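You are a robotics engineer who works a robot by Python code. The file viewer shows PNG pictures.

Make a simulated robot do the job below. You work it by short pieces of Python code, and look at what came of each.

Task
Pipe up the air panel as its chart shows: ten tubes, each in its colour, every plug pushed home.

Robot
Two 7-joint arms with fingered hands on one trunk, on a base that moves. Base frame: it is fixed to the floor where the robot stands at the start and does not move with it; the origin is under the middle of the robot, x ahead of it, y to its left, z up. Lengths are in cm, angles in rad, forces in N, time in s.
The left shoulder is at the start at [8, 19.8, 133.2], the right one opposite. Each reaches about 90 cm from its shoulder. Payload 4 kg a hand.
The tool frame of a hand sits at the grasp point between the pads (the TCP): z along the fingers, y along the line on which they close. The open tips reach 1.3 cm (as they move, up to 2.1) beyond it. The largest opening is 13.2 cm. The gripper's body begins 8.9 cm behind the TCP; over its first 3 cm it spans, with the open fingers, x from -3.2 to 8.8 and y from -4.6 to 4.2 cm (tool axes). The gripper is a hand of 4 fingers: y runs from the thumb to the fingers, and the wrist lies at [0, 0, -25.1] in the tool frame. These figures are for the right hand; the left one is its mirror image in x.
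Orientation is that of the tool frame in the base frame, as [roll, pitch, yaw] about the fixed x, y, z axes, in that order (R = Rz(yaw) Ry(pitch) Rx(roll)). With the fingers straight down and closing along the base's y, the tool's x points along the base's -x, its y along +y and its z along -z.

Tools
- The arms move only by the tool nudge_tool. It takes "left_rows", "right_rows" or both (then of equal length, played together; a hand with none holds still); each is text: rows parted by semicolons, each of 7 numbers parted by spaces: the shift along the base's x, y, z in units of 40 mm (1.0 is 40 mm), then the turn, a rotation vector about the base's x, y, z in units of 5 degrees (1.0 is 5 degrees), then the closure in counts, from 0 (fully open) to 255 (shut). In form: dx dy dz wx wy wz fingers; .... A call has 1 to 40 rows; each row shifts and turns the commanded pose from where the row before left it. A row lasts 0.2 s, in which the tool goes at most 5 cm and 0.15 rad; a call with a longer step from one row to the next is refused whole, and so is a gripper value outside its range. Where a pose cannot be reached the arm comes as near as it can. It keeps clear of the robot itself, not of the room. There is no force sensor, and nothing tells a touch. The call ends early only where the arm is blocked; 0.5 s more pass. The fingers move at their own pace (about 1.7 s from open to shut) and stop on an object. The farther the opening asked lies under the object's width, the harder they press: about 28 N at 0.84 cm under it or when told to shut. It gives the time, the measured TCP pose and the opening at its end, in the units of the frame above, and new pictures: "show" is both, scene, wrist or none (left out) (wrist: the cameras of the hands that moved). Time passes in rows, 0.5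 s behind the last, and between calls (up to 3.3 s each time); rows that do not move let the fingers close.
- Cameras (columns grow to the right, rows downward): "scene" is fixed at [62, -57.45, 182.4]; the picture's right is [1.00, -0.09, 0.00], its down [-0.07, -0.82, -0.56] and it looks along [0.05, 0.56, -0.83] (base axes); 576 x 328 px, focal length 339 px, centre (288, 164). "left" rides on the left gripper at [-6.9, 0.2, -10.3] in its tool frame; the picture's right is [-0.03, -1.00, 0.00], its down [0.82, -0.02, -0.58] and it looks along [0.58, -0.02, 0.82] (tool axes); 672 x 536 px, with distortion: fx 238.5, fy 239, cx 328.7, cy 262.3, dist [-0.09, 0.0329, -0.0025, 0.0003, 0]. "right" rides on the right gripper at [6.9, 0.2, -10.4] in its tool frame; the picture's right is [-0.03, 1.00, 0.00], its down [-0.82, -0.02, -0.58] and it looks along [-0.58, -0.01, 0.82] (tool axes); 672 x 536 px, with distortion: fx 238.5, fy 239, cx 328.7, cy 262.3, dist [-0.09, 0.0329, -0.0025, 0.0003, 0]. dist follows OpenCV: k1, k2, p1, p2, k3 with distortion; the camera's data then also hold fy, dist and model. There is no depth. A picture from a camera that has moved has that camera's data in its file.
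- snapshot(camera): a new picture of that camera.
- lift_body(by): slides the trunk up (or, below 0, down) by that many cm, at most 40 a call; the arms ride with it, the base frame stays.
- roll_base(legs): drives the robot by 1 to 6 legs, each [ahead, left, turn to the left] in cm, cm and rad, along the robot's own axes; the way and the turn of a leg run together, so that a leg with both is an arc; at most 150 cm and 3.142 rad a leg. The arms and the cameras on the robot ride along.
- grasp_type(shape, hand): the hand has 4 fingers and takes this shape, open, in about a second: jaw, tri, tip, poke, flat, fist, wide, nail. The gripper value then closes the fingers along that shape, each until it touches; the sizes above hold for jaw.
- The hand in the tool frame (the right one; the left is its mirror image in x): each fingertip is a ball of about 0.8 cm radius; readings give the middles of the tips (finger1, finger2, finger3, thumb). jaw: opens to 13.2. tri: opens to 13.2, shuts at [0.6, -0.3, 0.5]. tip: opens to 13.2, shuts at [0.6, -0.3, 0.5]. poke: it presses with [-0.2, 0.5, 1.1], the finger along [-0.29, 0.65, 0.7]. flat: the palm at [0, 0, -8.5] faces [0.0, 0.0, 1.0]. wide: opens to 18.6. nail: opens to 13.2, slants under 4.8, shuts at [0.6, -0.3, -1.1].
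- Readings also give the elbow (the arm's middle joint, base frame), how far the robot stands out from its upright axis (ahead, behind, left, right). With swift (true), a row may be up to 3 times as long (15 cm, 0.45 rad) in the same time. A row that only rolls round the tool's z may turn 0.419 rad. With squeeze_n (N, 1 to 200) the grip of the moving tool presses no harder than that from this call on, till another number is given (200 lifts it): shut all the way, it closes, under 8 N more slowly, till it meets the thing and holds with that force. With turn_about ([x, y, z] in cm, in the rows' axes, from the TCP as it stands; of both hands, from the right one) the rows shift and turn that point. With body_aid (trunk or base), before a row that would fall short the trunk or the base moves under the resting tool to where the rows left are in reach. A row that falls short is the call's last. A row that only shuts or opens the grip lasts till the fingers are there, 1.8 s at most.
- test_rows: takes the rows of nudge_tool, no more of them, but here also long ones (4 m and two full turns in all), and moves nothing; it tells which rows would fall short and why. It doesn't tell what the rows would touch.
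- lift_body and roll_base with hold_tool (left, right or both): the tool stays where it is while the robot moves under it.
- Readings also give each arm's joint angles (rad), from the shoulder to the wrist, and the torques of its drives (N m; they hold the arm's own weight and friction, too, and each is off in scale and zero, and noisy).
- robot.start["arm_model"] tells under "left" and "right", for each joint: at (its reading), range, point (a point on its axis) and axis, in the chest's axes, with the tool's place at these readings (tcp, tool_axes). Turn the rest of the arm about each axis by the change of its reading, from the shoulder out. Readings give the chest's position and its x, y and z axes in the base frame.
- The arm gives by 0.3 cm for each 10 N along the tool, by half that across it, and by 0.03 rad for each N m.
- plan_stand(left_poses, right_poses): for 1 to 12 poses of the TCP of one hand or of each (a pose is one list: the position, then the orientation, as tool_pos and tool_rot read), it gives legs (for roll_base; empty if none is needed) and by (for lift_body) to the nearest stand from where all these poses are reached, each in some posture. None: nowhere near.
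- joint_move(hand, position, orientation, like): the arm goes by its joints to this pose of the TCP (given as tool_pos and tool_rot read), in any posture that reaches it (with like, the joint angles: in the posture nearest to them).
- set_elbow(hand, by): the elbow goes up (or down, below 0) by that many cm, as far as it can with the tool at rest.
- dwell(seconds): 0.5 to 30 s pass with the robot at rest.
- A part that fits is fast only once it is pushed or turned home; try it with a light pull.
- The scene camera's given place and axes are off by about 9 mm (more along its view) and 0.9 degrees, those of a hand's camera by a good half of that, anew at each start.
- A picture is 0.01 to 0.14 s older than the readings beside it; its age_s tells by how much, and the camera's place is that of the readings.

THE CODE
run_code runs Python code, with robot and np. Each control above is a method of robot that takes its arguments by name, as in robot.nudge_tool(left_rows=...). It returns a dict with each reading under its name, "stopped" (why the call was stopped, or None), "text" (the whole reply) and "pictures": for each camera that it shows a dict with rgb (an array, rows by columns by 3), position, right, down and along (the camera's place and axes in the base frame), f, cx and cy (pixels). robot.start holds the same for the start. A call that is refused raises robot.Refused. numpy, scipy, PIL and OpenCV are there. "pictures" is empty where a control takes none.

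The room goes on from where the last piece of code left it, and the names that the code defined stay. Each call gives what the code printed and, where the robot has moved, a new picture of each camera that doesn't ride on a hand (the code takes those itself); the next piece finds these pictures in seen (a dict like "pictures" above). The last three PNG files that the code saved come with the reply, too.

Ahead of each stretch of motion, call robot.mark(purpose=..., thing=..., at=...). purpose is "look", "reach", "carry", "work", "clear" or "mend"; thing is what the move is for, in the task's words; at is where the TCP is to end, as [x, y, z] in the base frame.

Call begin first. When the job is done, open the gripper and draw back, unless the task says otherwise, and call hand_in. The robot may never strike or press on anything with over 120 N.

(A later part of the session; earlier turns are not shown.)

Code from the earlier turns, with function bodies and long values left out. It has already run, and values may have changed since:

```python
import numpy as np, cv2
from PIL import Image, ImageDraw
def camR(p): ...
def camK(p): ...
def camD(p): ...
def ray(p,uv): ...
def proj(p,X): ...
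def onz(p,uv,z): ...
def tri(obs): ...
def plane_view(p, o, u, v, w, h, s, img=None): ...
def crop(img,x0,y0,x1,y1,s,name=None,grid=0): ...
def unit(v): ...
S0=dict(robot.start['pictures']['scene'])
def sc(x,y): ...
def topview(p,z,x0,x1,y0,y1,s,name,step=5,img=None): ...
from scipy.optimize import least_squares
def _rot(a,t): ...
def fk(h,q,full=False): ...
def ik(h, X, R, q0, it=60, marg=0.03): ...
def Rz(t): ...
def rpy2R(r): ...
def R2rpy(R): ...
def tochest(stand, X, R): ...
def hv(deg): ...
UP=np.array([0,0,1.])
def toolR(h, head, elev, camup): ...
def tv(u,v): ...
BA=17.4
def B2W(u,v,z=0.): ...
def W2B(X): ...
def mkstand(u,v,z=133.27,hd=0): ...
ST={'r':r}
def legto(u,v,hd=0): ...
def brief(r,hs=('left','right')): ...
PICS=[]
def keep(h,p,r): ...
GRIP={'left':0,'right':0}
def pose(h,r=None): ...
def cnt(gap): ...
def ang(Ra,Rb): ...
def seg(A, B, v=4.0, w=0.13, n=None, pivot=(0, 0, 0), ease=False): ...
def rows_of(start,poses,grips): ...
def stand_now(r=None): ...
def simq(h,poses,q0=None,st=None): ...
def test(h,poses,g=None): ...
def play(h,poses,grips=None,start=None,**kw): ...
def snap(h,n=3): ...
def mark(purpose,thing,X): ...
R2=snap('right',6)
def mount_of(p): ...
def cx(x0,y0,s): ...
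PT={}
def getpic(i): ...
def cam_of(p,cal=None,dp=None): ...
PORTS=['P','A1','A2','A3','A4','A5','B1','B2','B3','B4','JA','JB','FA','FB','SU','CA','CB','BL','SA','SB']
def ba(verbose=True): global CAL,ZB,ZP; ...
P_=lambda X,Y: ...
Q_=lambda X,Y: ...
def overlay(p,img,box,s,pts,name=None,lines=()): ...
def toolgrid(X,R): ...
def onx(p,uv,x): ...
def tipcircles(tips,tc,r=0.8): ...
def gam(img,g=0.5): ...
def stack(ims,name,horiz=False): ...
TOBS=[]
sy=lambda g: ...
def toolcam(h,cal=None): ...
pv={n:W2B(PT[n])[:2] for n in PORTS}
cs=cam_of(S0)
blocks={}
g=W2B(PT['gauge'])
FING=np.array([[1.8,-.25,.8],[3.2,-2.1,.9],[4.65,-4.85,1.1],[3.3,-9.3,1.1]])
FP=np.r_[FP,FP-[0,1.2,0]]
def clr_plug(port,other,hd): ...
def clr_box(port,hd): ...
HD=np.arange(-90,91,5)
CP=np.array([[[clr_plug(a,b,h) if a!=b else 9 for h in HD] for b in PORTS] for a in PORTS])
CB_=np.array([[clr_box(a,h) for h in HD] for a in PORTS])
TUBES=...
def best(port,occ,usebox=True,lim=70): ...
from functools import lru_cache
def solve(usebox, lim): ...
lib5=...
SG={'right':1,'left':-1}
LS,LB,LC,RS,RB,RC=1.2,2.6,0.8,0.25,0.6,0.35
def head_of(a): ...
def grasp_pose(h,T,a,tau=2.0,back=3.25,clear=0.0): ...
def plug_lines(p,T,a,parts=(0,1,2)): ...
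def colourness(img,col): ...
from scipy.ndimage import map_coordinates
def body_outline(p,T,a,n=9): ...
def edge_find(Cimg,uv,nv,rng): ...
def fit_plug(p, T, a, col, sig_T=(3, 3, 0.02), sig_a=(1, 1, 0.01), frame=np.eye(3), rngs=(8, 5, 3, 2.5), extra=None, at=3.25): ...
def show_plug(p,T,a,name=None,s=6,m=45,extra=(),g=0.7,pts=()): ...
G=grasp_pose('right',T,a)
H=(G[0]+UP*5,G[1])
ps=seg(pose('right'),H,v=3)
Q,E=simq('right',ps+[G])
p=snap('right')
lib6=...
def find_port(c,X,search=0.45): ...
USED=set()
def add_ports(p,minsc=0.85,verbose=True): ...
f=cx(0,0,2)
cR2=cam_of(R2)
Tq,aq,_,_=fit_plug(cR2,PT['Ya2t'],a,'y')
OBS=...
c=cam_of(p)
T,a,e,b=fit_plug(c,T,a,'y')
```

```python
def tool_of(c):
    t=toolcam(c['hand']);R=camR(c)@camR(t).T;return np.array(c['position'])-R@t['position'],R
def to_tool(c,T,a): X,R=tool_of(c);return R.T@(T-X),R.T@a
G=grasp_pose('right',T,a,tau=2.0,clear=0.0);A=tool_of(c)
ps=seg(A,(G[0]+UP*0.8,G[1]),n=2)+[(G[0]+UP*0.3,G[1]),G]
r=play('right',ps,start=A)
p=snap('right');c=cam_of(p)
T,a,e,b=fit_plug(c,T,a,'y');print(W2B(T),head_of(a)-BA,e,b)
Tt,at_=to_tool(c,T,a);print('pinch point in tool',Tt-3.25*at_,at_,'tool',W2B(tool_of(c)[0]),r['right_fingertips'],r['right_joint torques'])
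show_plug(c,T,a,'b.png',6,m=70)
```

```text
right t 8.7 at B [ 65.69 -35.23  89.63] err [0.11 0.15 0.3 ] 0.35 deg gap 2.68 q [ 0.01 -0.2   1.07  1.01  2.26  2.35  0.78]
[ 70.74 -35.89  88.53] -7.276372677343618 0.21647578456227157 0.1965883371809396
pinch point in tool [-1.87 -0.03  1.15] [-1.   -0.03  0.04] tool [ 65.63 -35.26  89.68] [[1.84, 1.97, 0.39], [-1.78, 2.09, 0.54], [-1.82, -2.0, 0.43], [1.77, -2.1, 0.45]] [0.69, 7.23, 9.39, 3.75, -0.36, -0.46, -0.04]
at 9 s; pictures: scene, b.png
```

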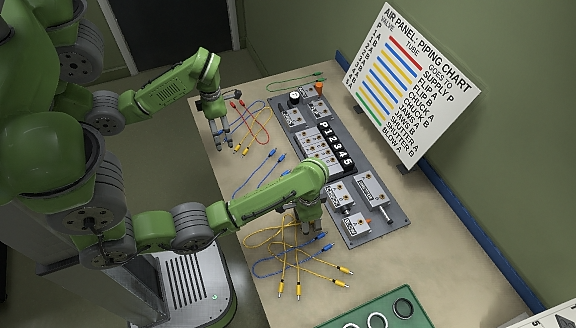

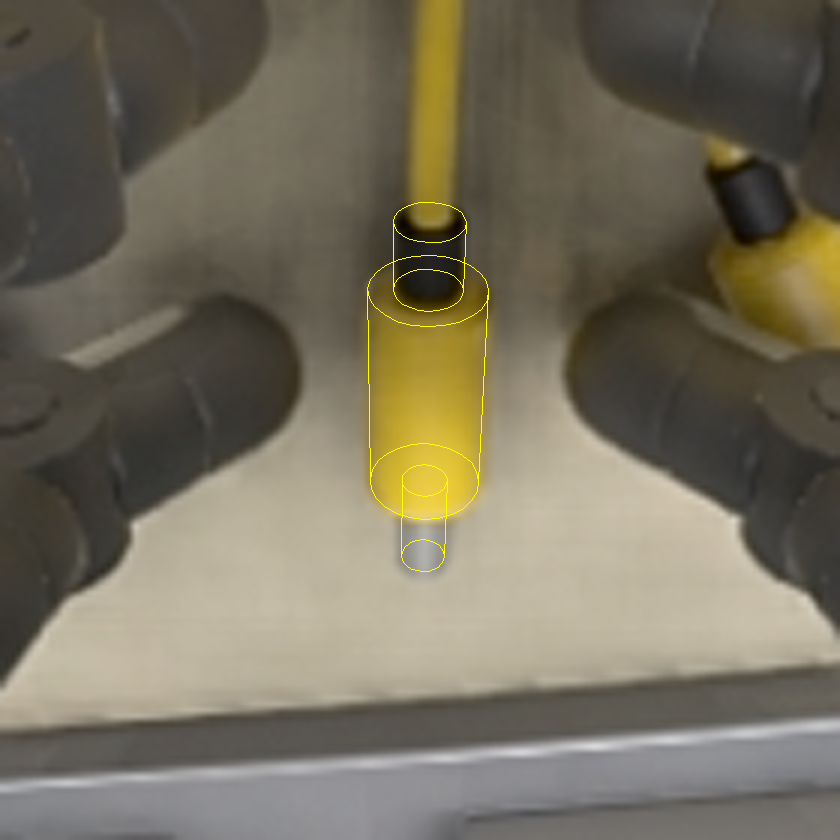

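```python
LOG=[]
_play=play
def play(*a,**k):
    r=_play(*a,**k);LOG.append(r);return r
LOG.append(r)
add_ports(p,0.8)
OBS+=[(p['i'],'Ya2mt',tuple(proj(c,T-2.5*a)),0.3)]
ba(False);print(W2B(PT['Ya2mt']))
for q in PICS:
    if 'dp' in q: print(q['dp'][:3],np.degrees(q['dp'][3:]))
c=cam_of(p);print('tool',W2B(tool_of(c)[0]),'mid in tool',to_tool(c,PT['Ya2mt'],a)[0])
crop(gam(p['rgb'],.7),100,60,572,420,2.5,'a.png')
```

```text
ports []
rms 0.50 ZP 93.08 ZB 88.60
left [-0.05 -0.06 -0.79] [ 0.08 -0.4   0.11]
right [-0.37 -0.13 -0.36] [ 0.72 -0.22 -0.1 ]
scene [-0.06 -0.22  0.63] [ 0.46 -1.55  0.46]
[ 68.16 -35.61  88.62]
[ 0.13 -0.    0.02] [ 0.   -0.05 -0.01]
[-0.01  0.01  0.01] [0.01 0.   0.02]
[-0.02 -0.02  0.02] [-0.02  0.02  0.01]
[-0.06  0.02  0.05] [0.03 0.01 0.03]
[ 0.05  0.06 -0.03] [ 0.   -0.03  0.01]
[-0.   -0.01 -0.04] [-0.04  0.01 -0.  ]
[-0.02 -0.04 -0.02] [-0.02  0.01 -0.01]
tool [ 65.59 -35.3   89.66] mid in tool [-2.56 -0.06  1.11]
at 9 s; pictures: a.png
```

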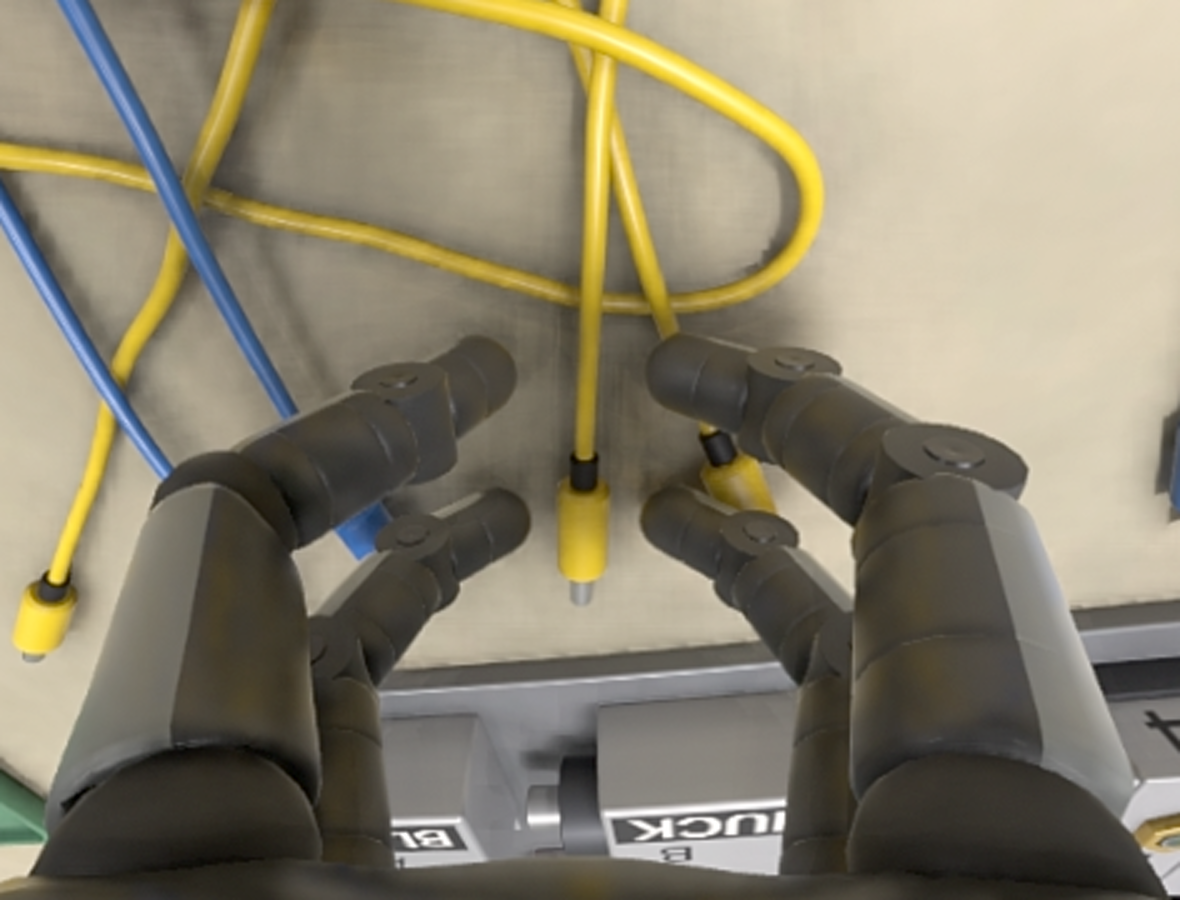

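```python
def nud(h,rows,**kw):
    # rows: (shift in cm (base axes), rotvec in deg, grip count)
    t=';'.join(' '.join('%.4f'%a for a in np.r_[np.array(d,float)/4,np.array(w,float)/5])+' %d'%g for d,w,g in rows)
    r=robot.nudge_tool(**{h+'_rows':t},**kw);ST['r']=r;LOG.append(r);GRIP[h]=rows[-1][2]
    print(h,'t',r['t'],r['stopped'],'at B',W2B(r[h+'_tool_pos']),'gap',r[h+'_finger_gap'],'tq',r[h+'_joint torques']);return r
Z3=np.zeros(3)
r=nud('right',[(UP*0.5,Z3,cnt(2.6)),(Z3,Z3,cnt(1.55)),(-UP*0.25,Z3,cnt(1.55)),(-UP*0.2,Z3,cnt(1.55))])
p=snap('right');c=cam_of(p);T[2]=ZB
T,a,e,b=fit_plug(c,T,a,'y');Tt,at_=to_tool(c,T,a);print('pinch point in tool',Tt-3.25*at_,at_,e,b,'tool',W2B(tool_of(c)[0]),r['right_fingertips'])
show_plug(c,T,a,'b.png',5,m=90)
```

```text
right t 11.4 None at B [ 65.61 -35.4   89.57] gap 1.57 tq [-0.32, 8.98, 11.57, 5.21, 0.11, 0.18, -0.04]
pinch point in tool [-1.91  0.19  1.  ] [-1.   -0.05  0.05] 0.19378155142610665 0.10662298627561008 tool [ 65.58 -35.56  89.6 ] [[1.77, 1.5, 0.45], [-1.8, 1.62, 0.53], [-1.81, -1.59, 0.53], [1.88, -1.6, 0.53]]
at 12 s; pictures: scene, b.png
```

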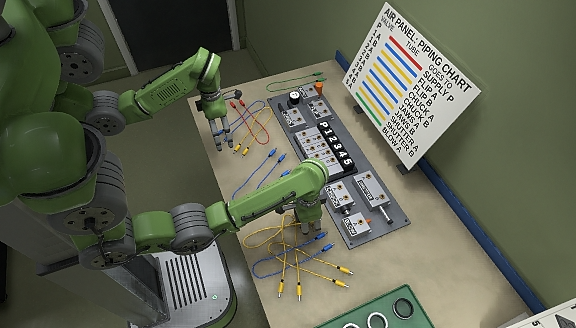

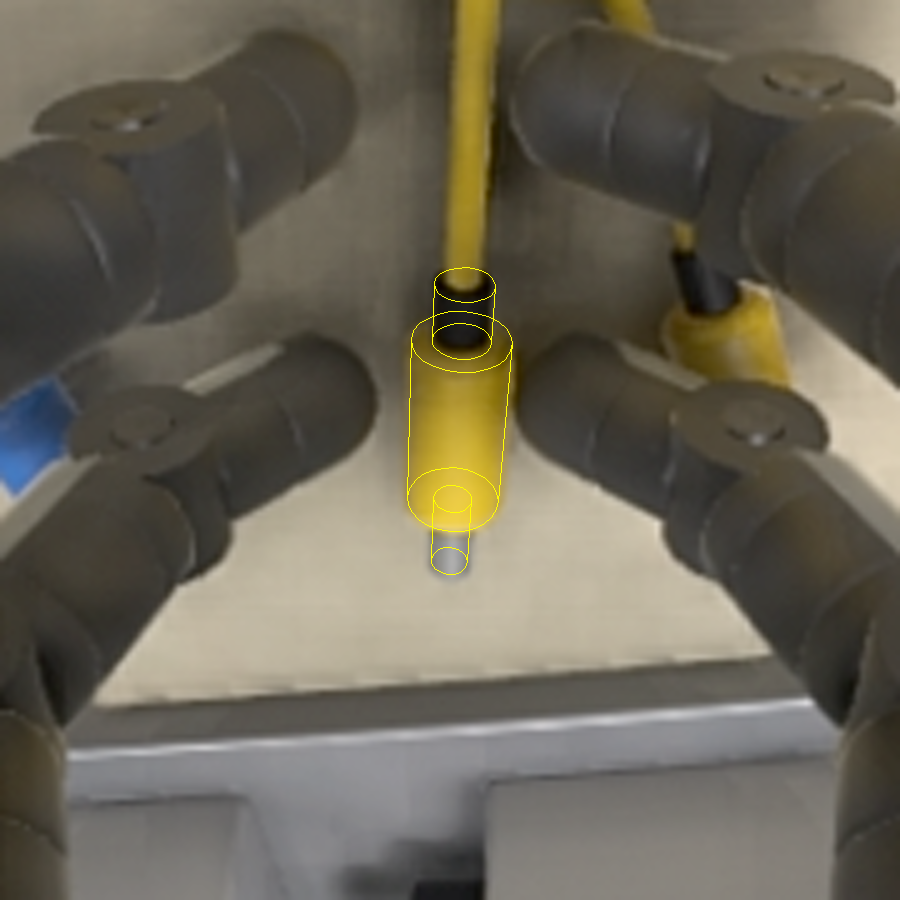

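```python
X,R=tool_of(c)
r=nud('right',[(R[:,1]*0.15-UP*0.25,-R[:,1]*0.6*np.sign(np.cross(R[:,1],R[:,2])@UP+1e-9)*0+np.array([0,0,-2.0]),cnt(1.55)),(Z3,Z3,cnt(1.55)),(Z3,Z3,cnt(0.45))])
p=snap('right');c=cam_of(p);T[2]=ZB
T,a,e,b=fit_plug(c,T,a,'y');Tt,at_=to_tool(c,T,a);print('pinch point in tool',Tt-3.25*at_,at_,e,b,'tool',W2B(tool_of(c)[0]),r['right_fingertips'])
show_plug(c,T,a,'b.png',5,m=90)
```

```text
right t 12.9 None at B [ 65.61 -35.18  89.46] gap 0.84 tq [-0.38, 8.06, 10.56, 5.07, -0.15, -0.16, 0.01]
pinch point in tool [-1.79  0.04  0.65] [-0.99  0.08  0.06] 0.43119781006760444 -0.2792666674021435 tool [ 65.52 -35.19  89.26] [[1.77, 0.76, 0.28], [-1.8, 1.23, 0.52], [-1.77, -1.04, 0.41], [1.79, -0.82, 0.43]]
at 13 s; pictures: scene, b.png
```

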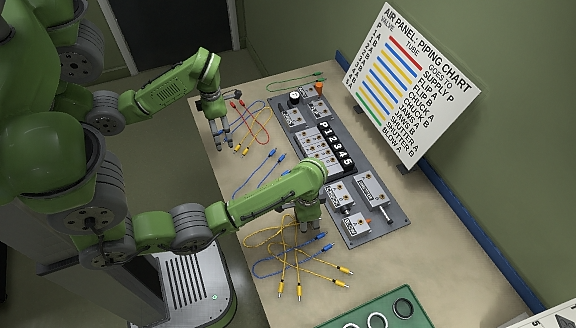

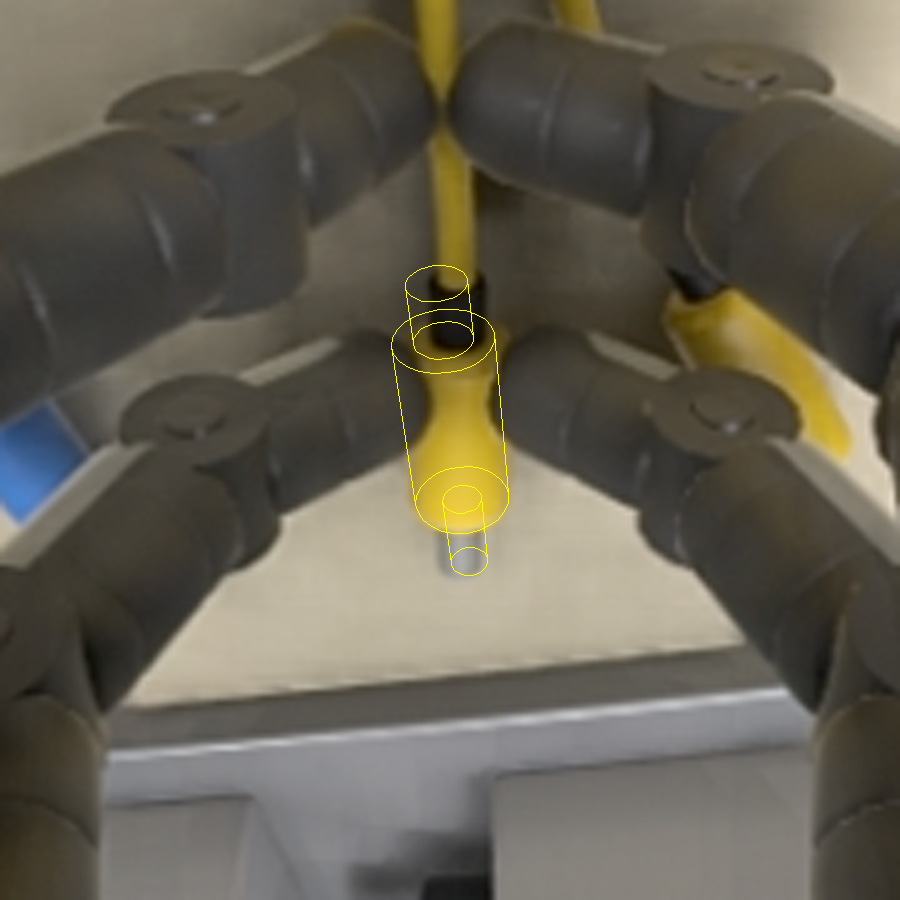

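```python
pg=p
mark('carry','yellow tube plug to CHUCK B',PT['CB']+UP*4)
r=nud('right',[(UP*0.8,Z3,GRIP['right']),(UP*1.5,Z3,GRIP['right']),(UP*2.5,Z3,GRIP['right']),(UP*2.5,Z3,GRIP['right'])])
p=snap('right');print(r['right_fingertips'])
stack([crop(gam(q['rgb'],.7),295,190,375,320,6) for q in (pg,p)],'b.png',True)
crop(gam(p['rgb'],.8),0,0,672,420,1.6,'a.png')
```

```text
right t 14.8 None at B [ 65.62 -35.46  96.64] gap 0.47 tq [-0.55, 9.91, 12.69, 5.7, 0.12, -0.07, 0.05]
[[1.84, 0.92, 0.3], [-1.88, 0.76, 0.41], [-1.76, -0.54, 0.4], [1.79, -0.92, 0.53]]
at 15 s; pictures: scene, b.png, a.png
```

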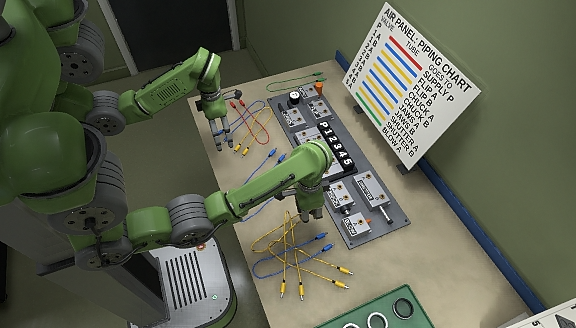

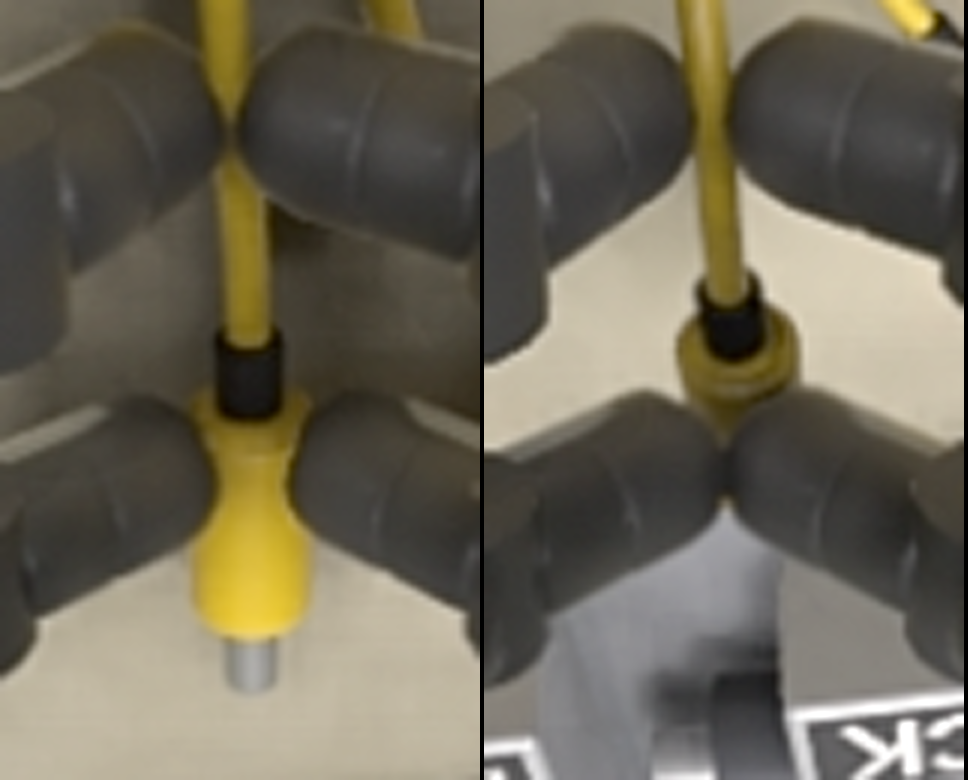

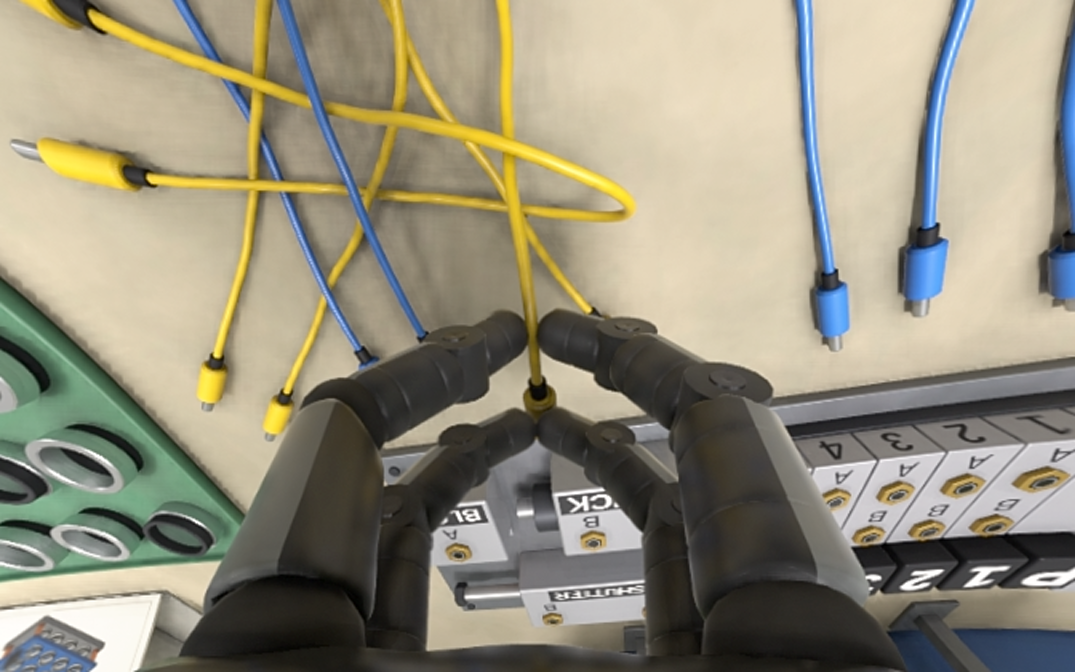

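```python
mark('mend','yellow tube plug',B2W(65.6,-35.3,90.2))
g=GRIP['right']
r=nud('right',[(-UP*2.5,Z3,g),(-UP*2.2+B2W(.2,0),Z3,g),(-UP*1.0+B2W(.3,0),Z3,g),(-UP*.6,Z3,g),(Z3,Z3,cnt(2.0)),(UP*2,Z3,cnt(2.0)),(UP*2.5,Z3,cnt(2.0))])
r=robot.grasp_type(shape='nail',hand='right');brief(r,['right']);GRIP['right']=0
r=nud('right',[(Z3,Z3,cnt(2.2))]);print(r['right_fingertips'])
p=snap('right');c=cam_of(p)
crop(gam(p['rgb'],.7),100,60,572,420,2.5,'a.png')
```

```text
right t 17.8 None at B [ 66.24 -35.31  94.75] gap 1.97 tq [0.22, 10.61, 12.73, 5.6, -0.03, 0.06, -0.02]
t 18.7 stopped None base [18.61, -9.5, 0.297] chest z 133.39
right B [ 66.28 -35.34  94.72] rot [-3.134, 0.034, -2.977] gap 12.23 q [ 0.   -0.2   1.21  0.96  2.13  2.52  0.7 ]
right t 21.5 None at B [ 66.27 -35.33  94.72] gap 2.19 tq [-0.26, 10.23, 12.47, 5.78, 0.06, 0.0, 0.0]
[[1.77, 1.87, -1.06], [-1.74, 1.8, -1.08], [-1.79, -2.03, -1.17], [1.78, -1.96, -1.05]]
at 22 s; pictures: scene, a.png
```

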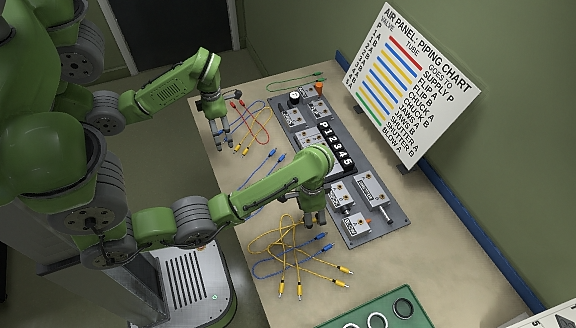

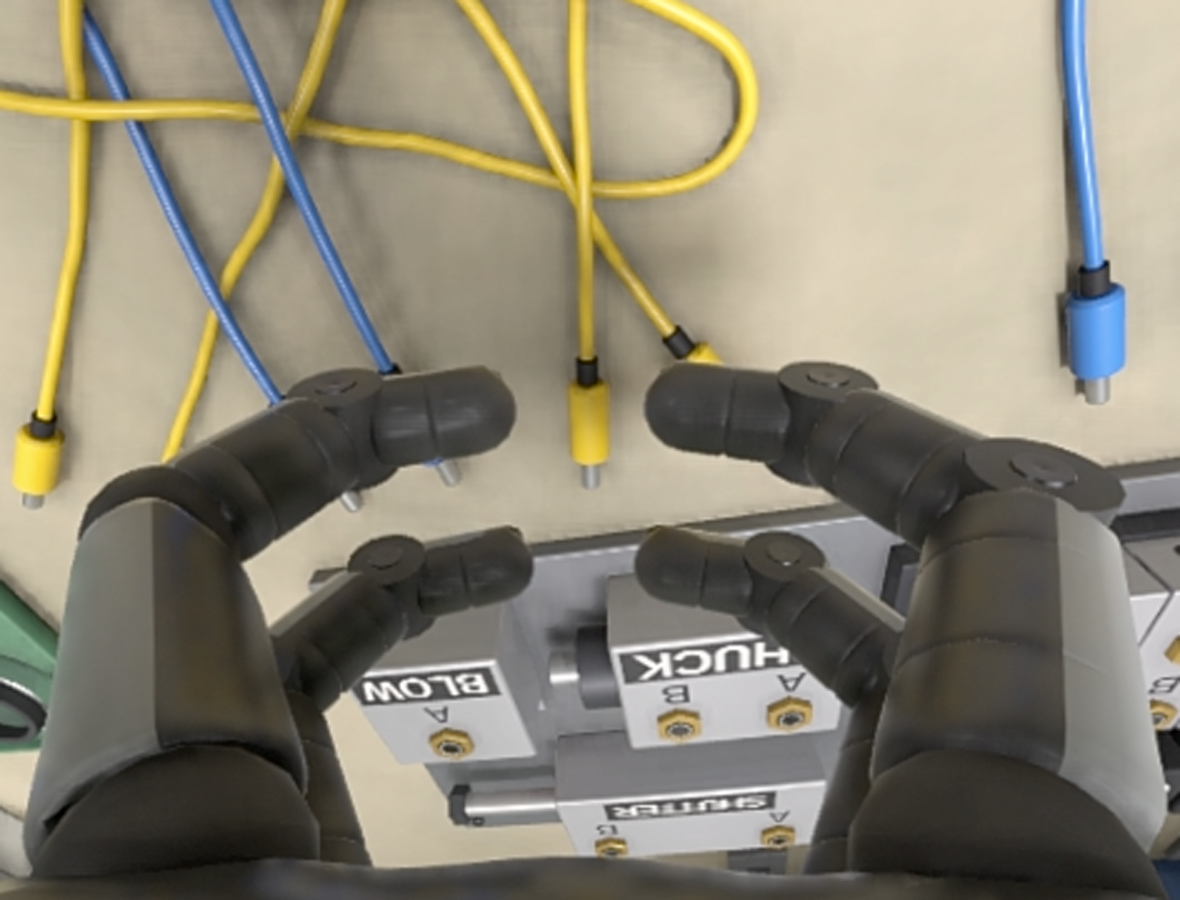

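```python
tc=toolcam('right');tips=np.array([[1.8,1.9,-1.08],[-1.8,1.9,-1.08],[-1.8,-1.9,-1.08],[1.8,-1.9,-1.08]])
a1=overlay(tc,gam(p['rgb'],.45),(240,190,420,320),6,[(t,'') for t in tips],None,tipcircles(tips,tc))
tips2=sy(2.235)
a2=overlay(tc,gam(R2['rgb'],.45),(240,180,420,300),6,[(t,'') for t in tips2],None,tipcircles(tips2,tc))
stack([a1,a2],'a.png')
```

```text
at 22 s; pictures: a.png
```

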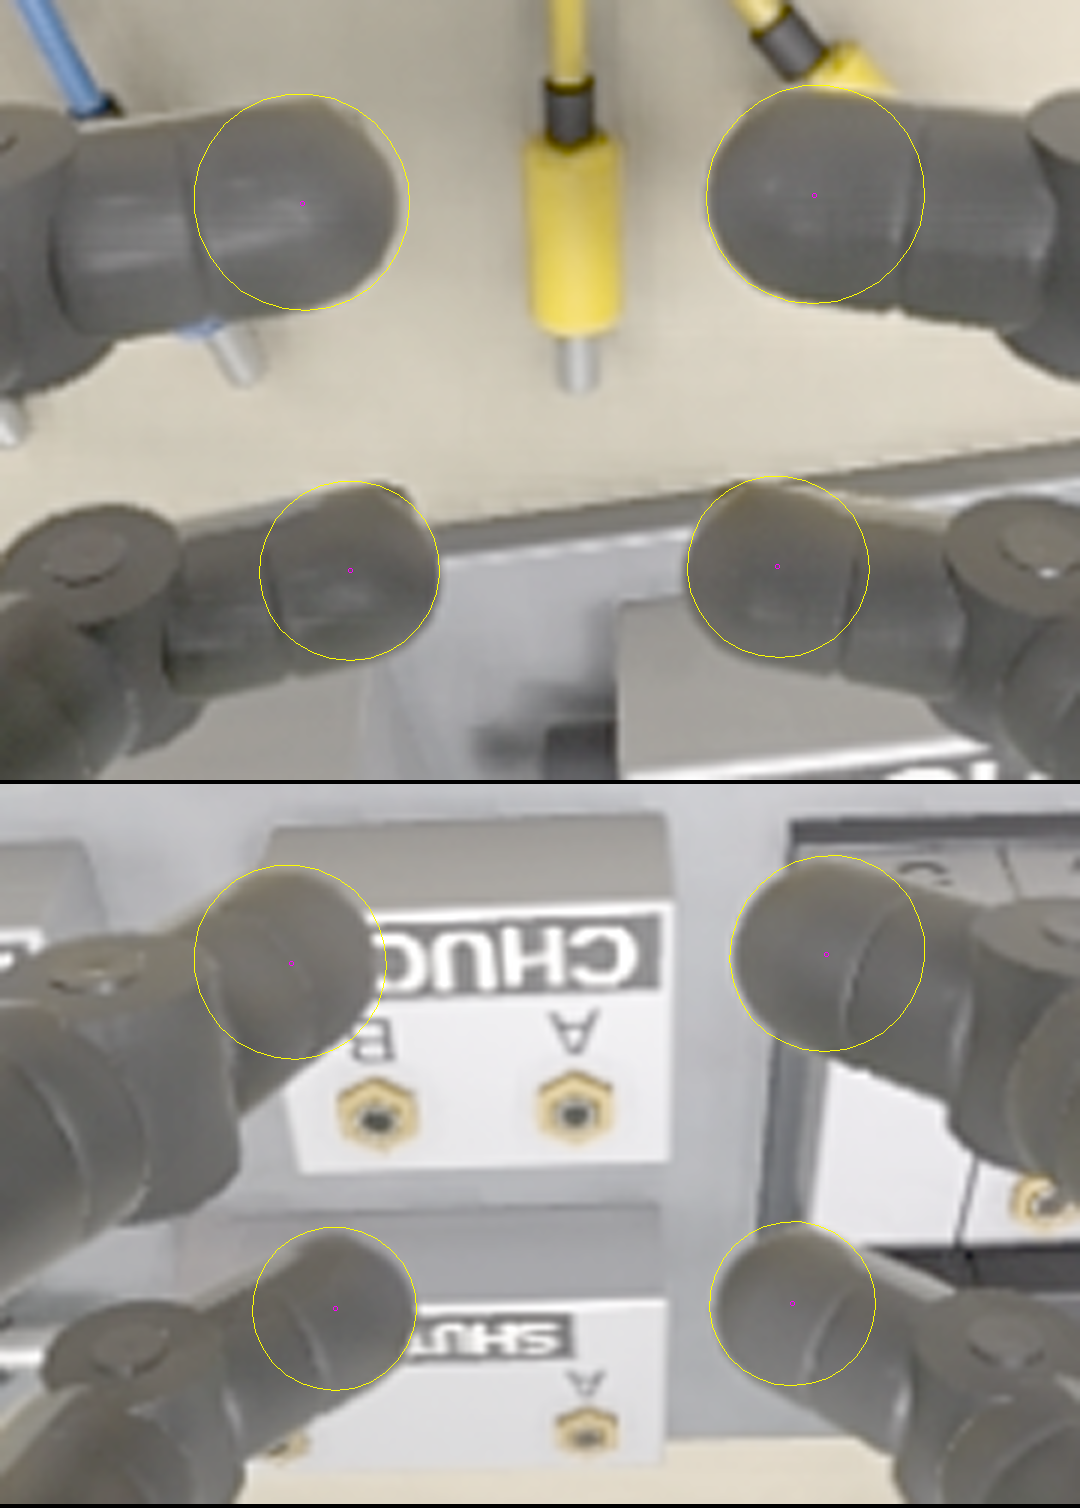

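```python
for X,uv in zip(tips,[(375.3,222.6),(369.3,284.3),(298.0,285.0),(289.0,223.7)]): TOBS.append(('right',X,uv,1.0))
add_ports(p,0.8)
RB=0.635
T,a,e,b=fit_plug(c,T,a,'y',rngs=(14,10,6,3,2.5));print(W2B(T),head_of(a)-BA,e,b)
f=cx(100,60,2.5)
for n,uv in (('Ya1 collar',(668,334)),('Ya1 body',(700,358)),('Bc1 collar',(390,372)),('Bc1 tip',(449,480))): print(n,W2B(onz(c,f(*uv),ZB)))
tc=toolcam('right')
for n,uv,x in (('thumb dist',f(337,385),2.7),('f1 dist',f(828,376),2.7),('f1 mid',f(1040,463),2.8),('far dist',f(387,559),-0.9),('far dist2',f(783,556),-0.9)): print(n,onx(tc,uv,x))
show_plug(c,T,a,'b.png',8)
```

```text
ports ['CA [-0.17 -0.06] 0.92', 'CB [-0.19 -0.07] 0.93', 'BL [-0.21 -0.05] 0.91']
[ 71.03 -35.93  88.58] -6.187469559948299 0.2638547570179836 -0.3719385737670293
Ya1 collar [ 66.16 -32.98  88.6 ]
Ya1 body [ 67.03 -32.09  88.6 ]
Bc1 collar [ 66.   -41.38  88.6 ]
Bc1 tip [ 70.15 -40.73  88.6 ]
thumb dist [ 2.7  -3.94 -1.93]
f1 dist [ 2.7   3.93 -1.88]
f1 mid [ 2.8   5.58 -4.72]
far dist [-0.9  -3.83 -2.01]
far dist2 [-0.9   3.82 -2.03]
at 22 s; pictures: b.png
```

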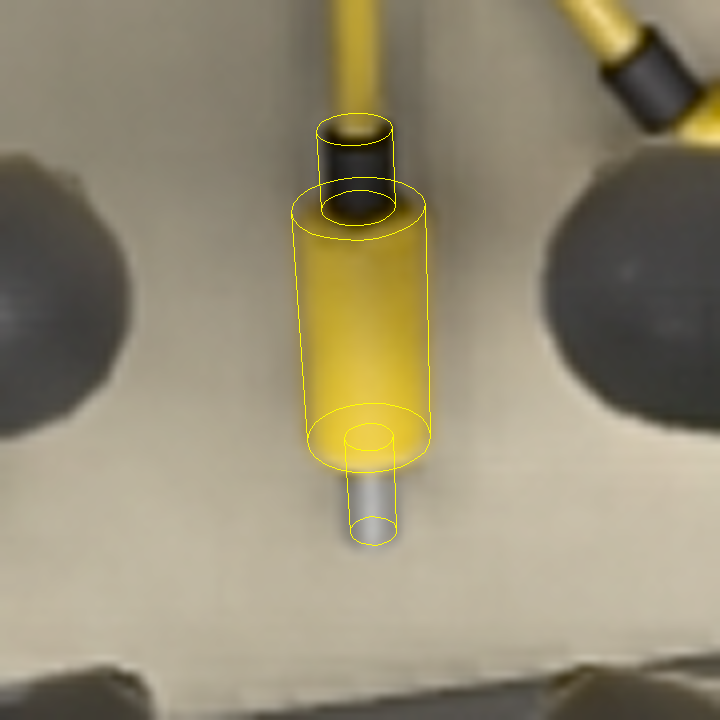

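```python
def bview(c,z,u0,u1,v0,v1,s,lines=(),name=None,g=0.8,pts=()):
    im=Image.fromarray(gam(plane_view(c,B2W(u1,v1,z),-hv(BA+90),-hv(BA),v1-v0,u1-u0,s),g).astype(np.uint8));d=ImageDraw.Draw(im)
    st=2 if s>=25 else 5
    for u in np.arange(np.ceil(u0/st)*st,u1,st):
        d.text((2,(u1-u)*s-5),'%g'%u,fill=(255,0,255))
        for v in np.arange(np.ceil(v0/st)*st,v1,st): d.point([((v1-v)*s+i,(u1-u)*s+j) for i in(0,1) for j in(0,1)],fill=(255,0,255))
    for v in np.arange(np.ceil(v0/st)*st,v1,st): d.text(((v1-v)*s-8,2),'%g'%v,fill=(255,0,255))
    for L in lines: d.line([((v1-W2B(X)[1])*s,(u1-W2B(X)[0])*s) for X in L],fill=(255,0,0))
    for X,l in pts: d.text(((v1-W2B(X)[1])*s,(u1-W2B(X)[0])*s),l,fill=(255,0,0))
    if name: im.save(name)
    return im
def feet(G,gap,nail=True):
    X,R=G;L=[];w=np.linspace(0,6.283,20)
    for x in(1.8,-1.8):
        for g in(1,-1):
            for y,rr in ((gap/2+.8,.8),(gap/2+(2.77 if nail else 2.2),.95)):
                L.append([X+R@np.array([x+rr*np.cos(t),g*y+rr*np.sin(t),-1 if nail else .5]) for t in w])
    return L
def grasp_pose(h,T,a,tau=0.0,back=3.25,clear=0.0,zt=-1.08):
    R=toolR(h,head_of(a),90-tau,False);P=T-unit(a)*back
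    P[2]=ZB-RB+0.8+3.6*np.sin(np.radians(tau))+clear
    return P-R@np.array([-1.8*SG[h],0,zt]),R
G=grasp_pose('right',T,a)
bview(c,ZB-0.2,58,74,-44,-27,45,feet(G,1.9),'a.png')
```

```text
at 22 s; pictures: a.png
```

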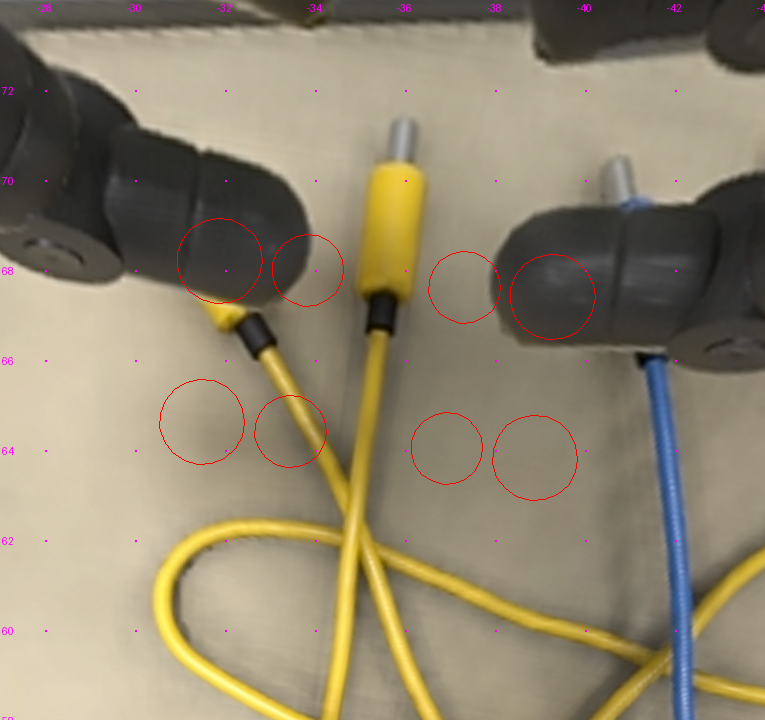

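```python
mark('reach','yellow tube plug',G[0])
A=tool_of(c);y=G[1][:,1];print(W2B(y))
off=lambda o,hh:(G[0]+y*o+UP*hh,G[1])
ps=seg(A,off(0,1.6),n=2)+[off(-0.1,0.8),off(-0.45,0.45),off(-0.9,0.2),off(-1.3,0.0),off(-1.35,-0.1)]
r=play('right',ps,start=A);print(r['right_joint torques'],r['right_fingertips'])
p=snap('right');c=cam_of(p)
T,a,e,b=fit_plug(c,T-y*0.9,a,'y',rngs=(10,6,3,2.5));Tt,at_=to_tool(c,T,a);print('pinch point in tool',Tt-3.25*at_,at_,e,b,'tool',W2B(tool_of(c)[0]))
show_plug(c,T,a,'b.png',4,m=130)
```

```text
[0.11 0.99 0.  ]
right t 23.2 at B [ 65.88 -36.29  87.77] err [0.01 0.44 0.18] 0.32 deg gap 2.25 q [ 0.04 -0.16  1.02  0.97  2.3   2.3   0.79]
[0.39, 8.9, 10.2, 4.42, -0.53, -0.42, -0.01] [[1.77, 1.87, -1.06], [-1.83, 1.89, -1.1], [-1.79, -2.03, -1.17], [1.78, -1.85, -1.11]]
pinch point in tool [-1.88  0.54 -0.91] [-1.    0.04  0.03] 0.14981662572727703 -0.5083875186506159 tool [ 65.81 -36.41  87.76]
at 23 s; pictures: scene, b.png
```

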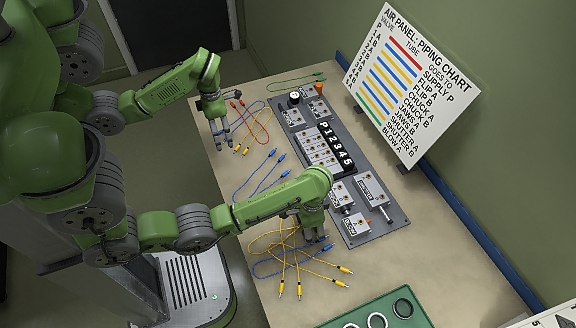

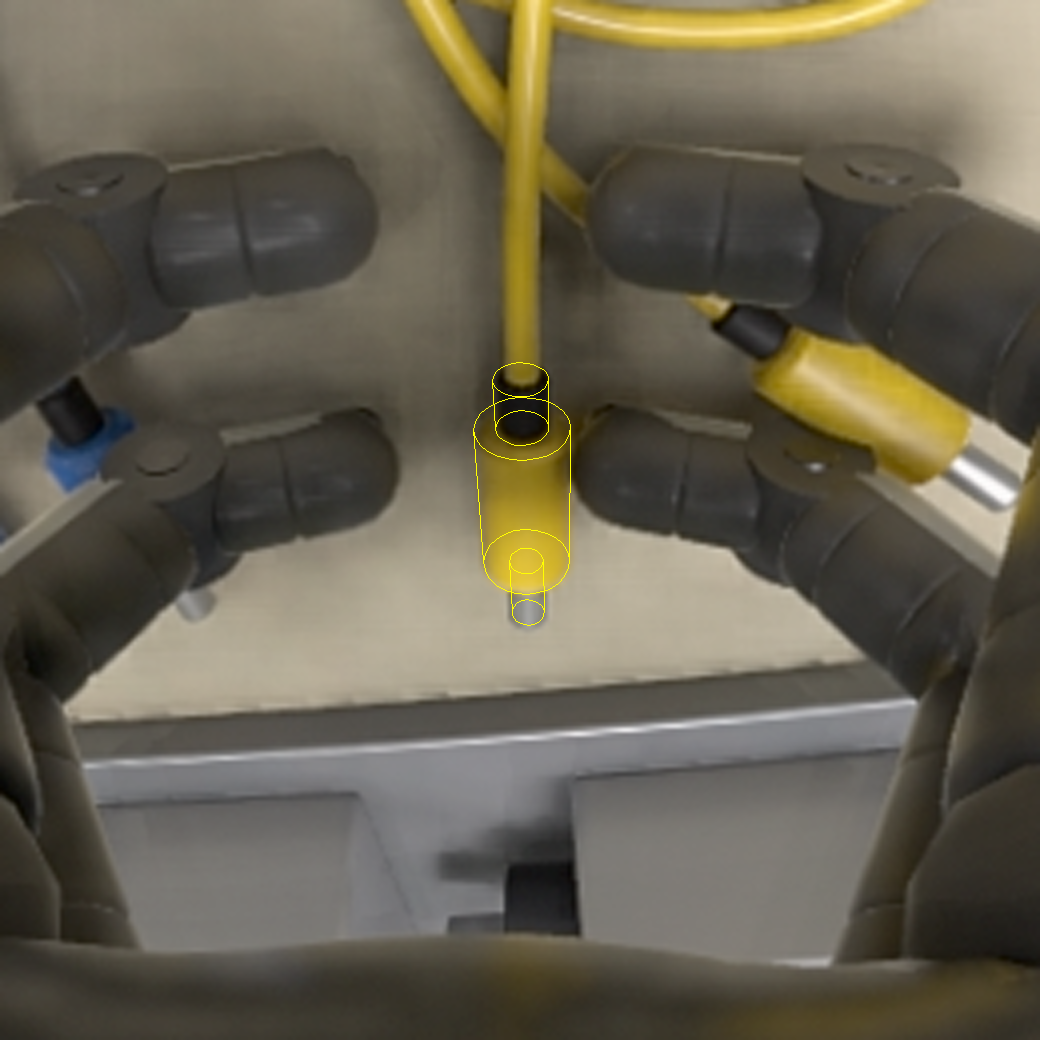

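```python
RB=0.6
r=nud('right',[(Z3,Z3,cnt(0.9)),(Z3,Z3,cnt(0.9))],squeeze_n=12);print(r['right_fingertips'])
p=snap('right');c=cam_of(p)
T,a,e,b=fit_plug(c,T-y*0.4,a,'y',rngs=(8,5,3,2.5));Tt,at_=to_tool(c,T,a);print('pinch point in tool',Tt-3.25*at_,at_,e,b,'tool',W2B(tool_of(c)[0]))
crop(gam(p['rgb'],.6),250,170,430,350,5,'b.png')
```

```text
right t 25.1 None at B [ 65.89 -36.48  87.98] gap 0.87 tq [-0.57, 9.17, 10.38, 4.46, 0.24, 0.09, 0.0]
[[1.89, 1.08, -1.17], [-1.84, 1.44, -1.01], [-1.83, -1.23, -1.0], [1.77, -1.33, -0.96]]
pinch point in tool [-1.92  0.05 -0.85] [-1.    0.01  0.03] 0.2978386767528767 -0.0682496425283115 tool [ 65.89 -36.71  87.81]
at 25 s; pictures: scene, b.png
```

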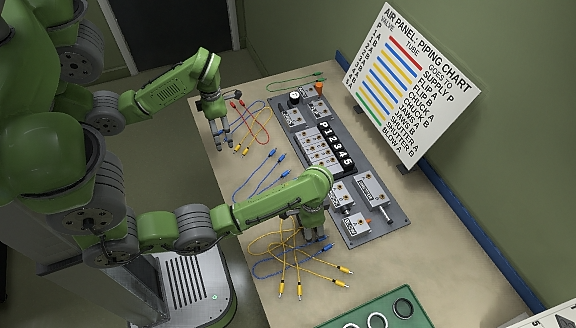

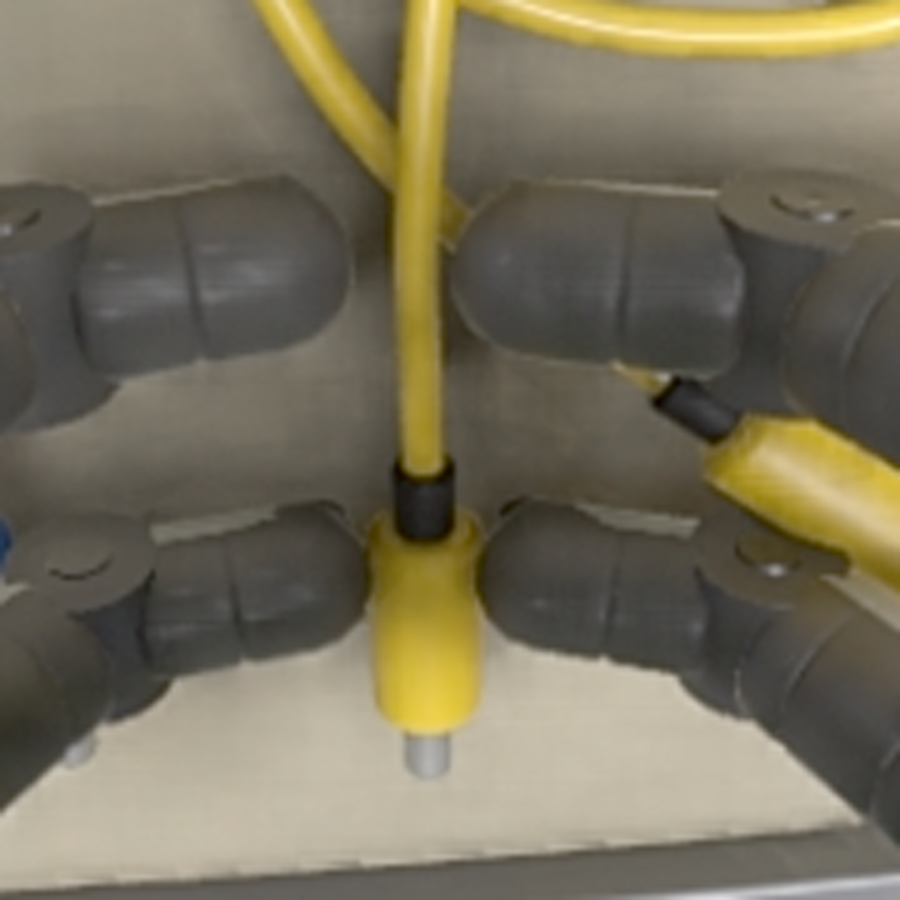

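```python
pg=p;g=GRIP['right']
mark('carry','yellow tube plug to CHUCK B',PT['CB']+UP*4)
r=nud('right',[(UP*0.8,Z3,g),(UP*0.8,Z3,g),(UP*1.2,Z3,g),(UP*1.6,Z3,g)],squeeze_n=12);print(r['right_fingertips'])
p=snap('right')
stack([crop(gam(q['rgb'],.7),295,200,375,340,6) for q in (pg,p)],'b.png',True)
```

```text
right t 26.4 None at B [ 65.82 -36.46  92.11] gap 0.93 tq [-0.36, 9.95, 12.62, 5.81, -0.01, 0.12, -0.04]
[[1.87, 1.28, -1.05], [-1.76, 1.16, -1.06], [-1.77, -1.24, -1.07], [1.8, -1.28, -1.06]]
at 26 s; pictures: scene, b.png
```

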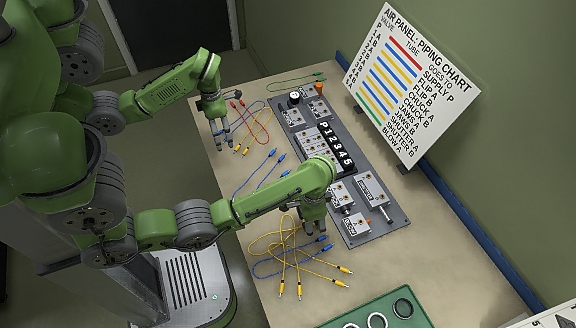

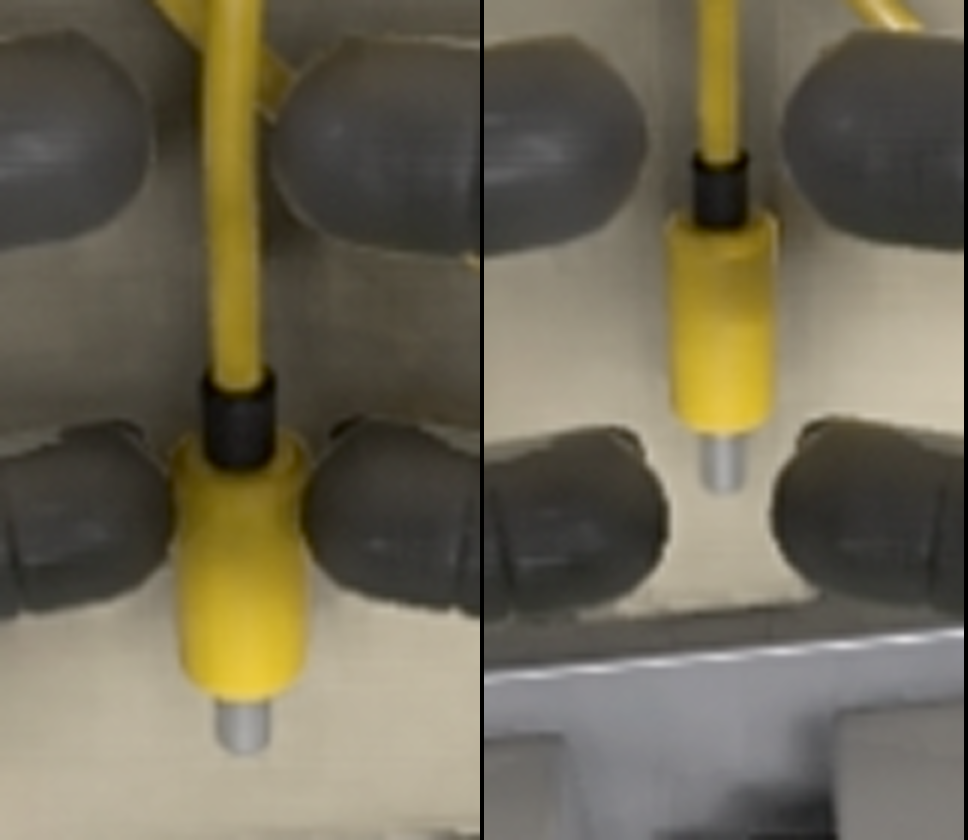

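```python
c=cam_of(p);cg=cam_of(pg)
T2,a2,e,b=fit_plug(c,T,a,'y',rngs=(8,5,3,2.5));print(W2B(T),W2B(T2),e,b)
m=tri([(c,proj(c,T2-2.5*a2)),(cg,proj(cg,T-2.5*a))]);print(W2B(m[0]),m[1])
add_ports(p,0.8)
T,a=T2,a2
G=grasp_pose('right',T,a)
bview(c,ZB-0.2,58,74,-45,-28,45,feet(G,2.0),'a.png')
crop(gam(p['rgb'],.4),300,260,372,305,16,'b.png')
```

```text
[ 71.03 -37.15  88.56] [ 70.94 -36.99  88.55] 0.22114579398803969 -0.012357293272927637
[ 68.17 -36.8   89.05] [array([-1.3, -0. ]), array([1.7, 0. ])]
ports []
at 26 s; pictures: a.png, b.png
```

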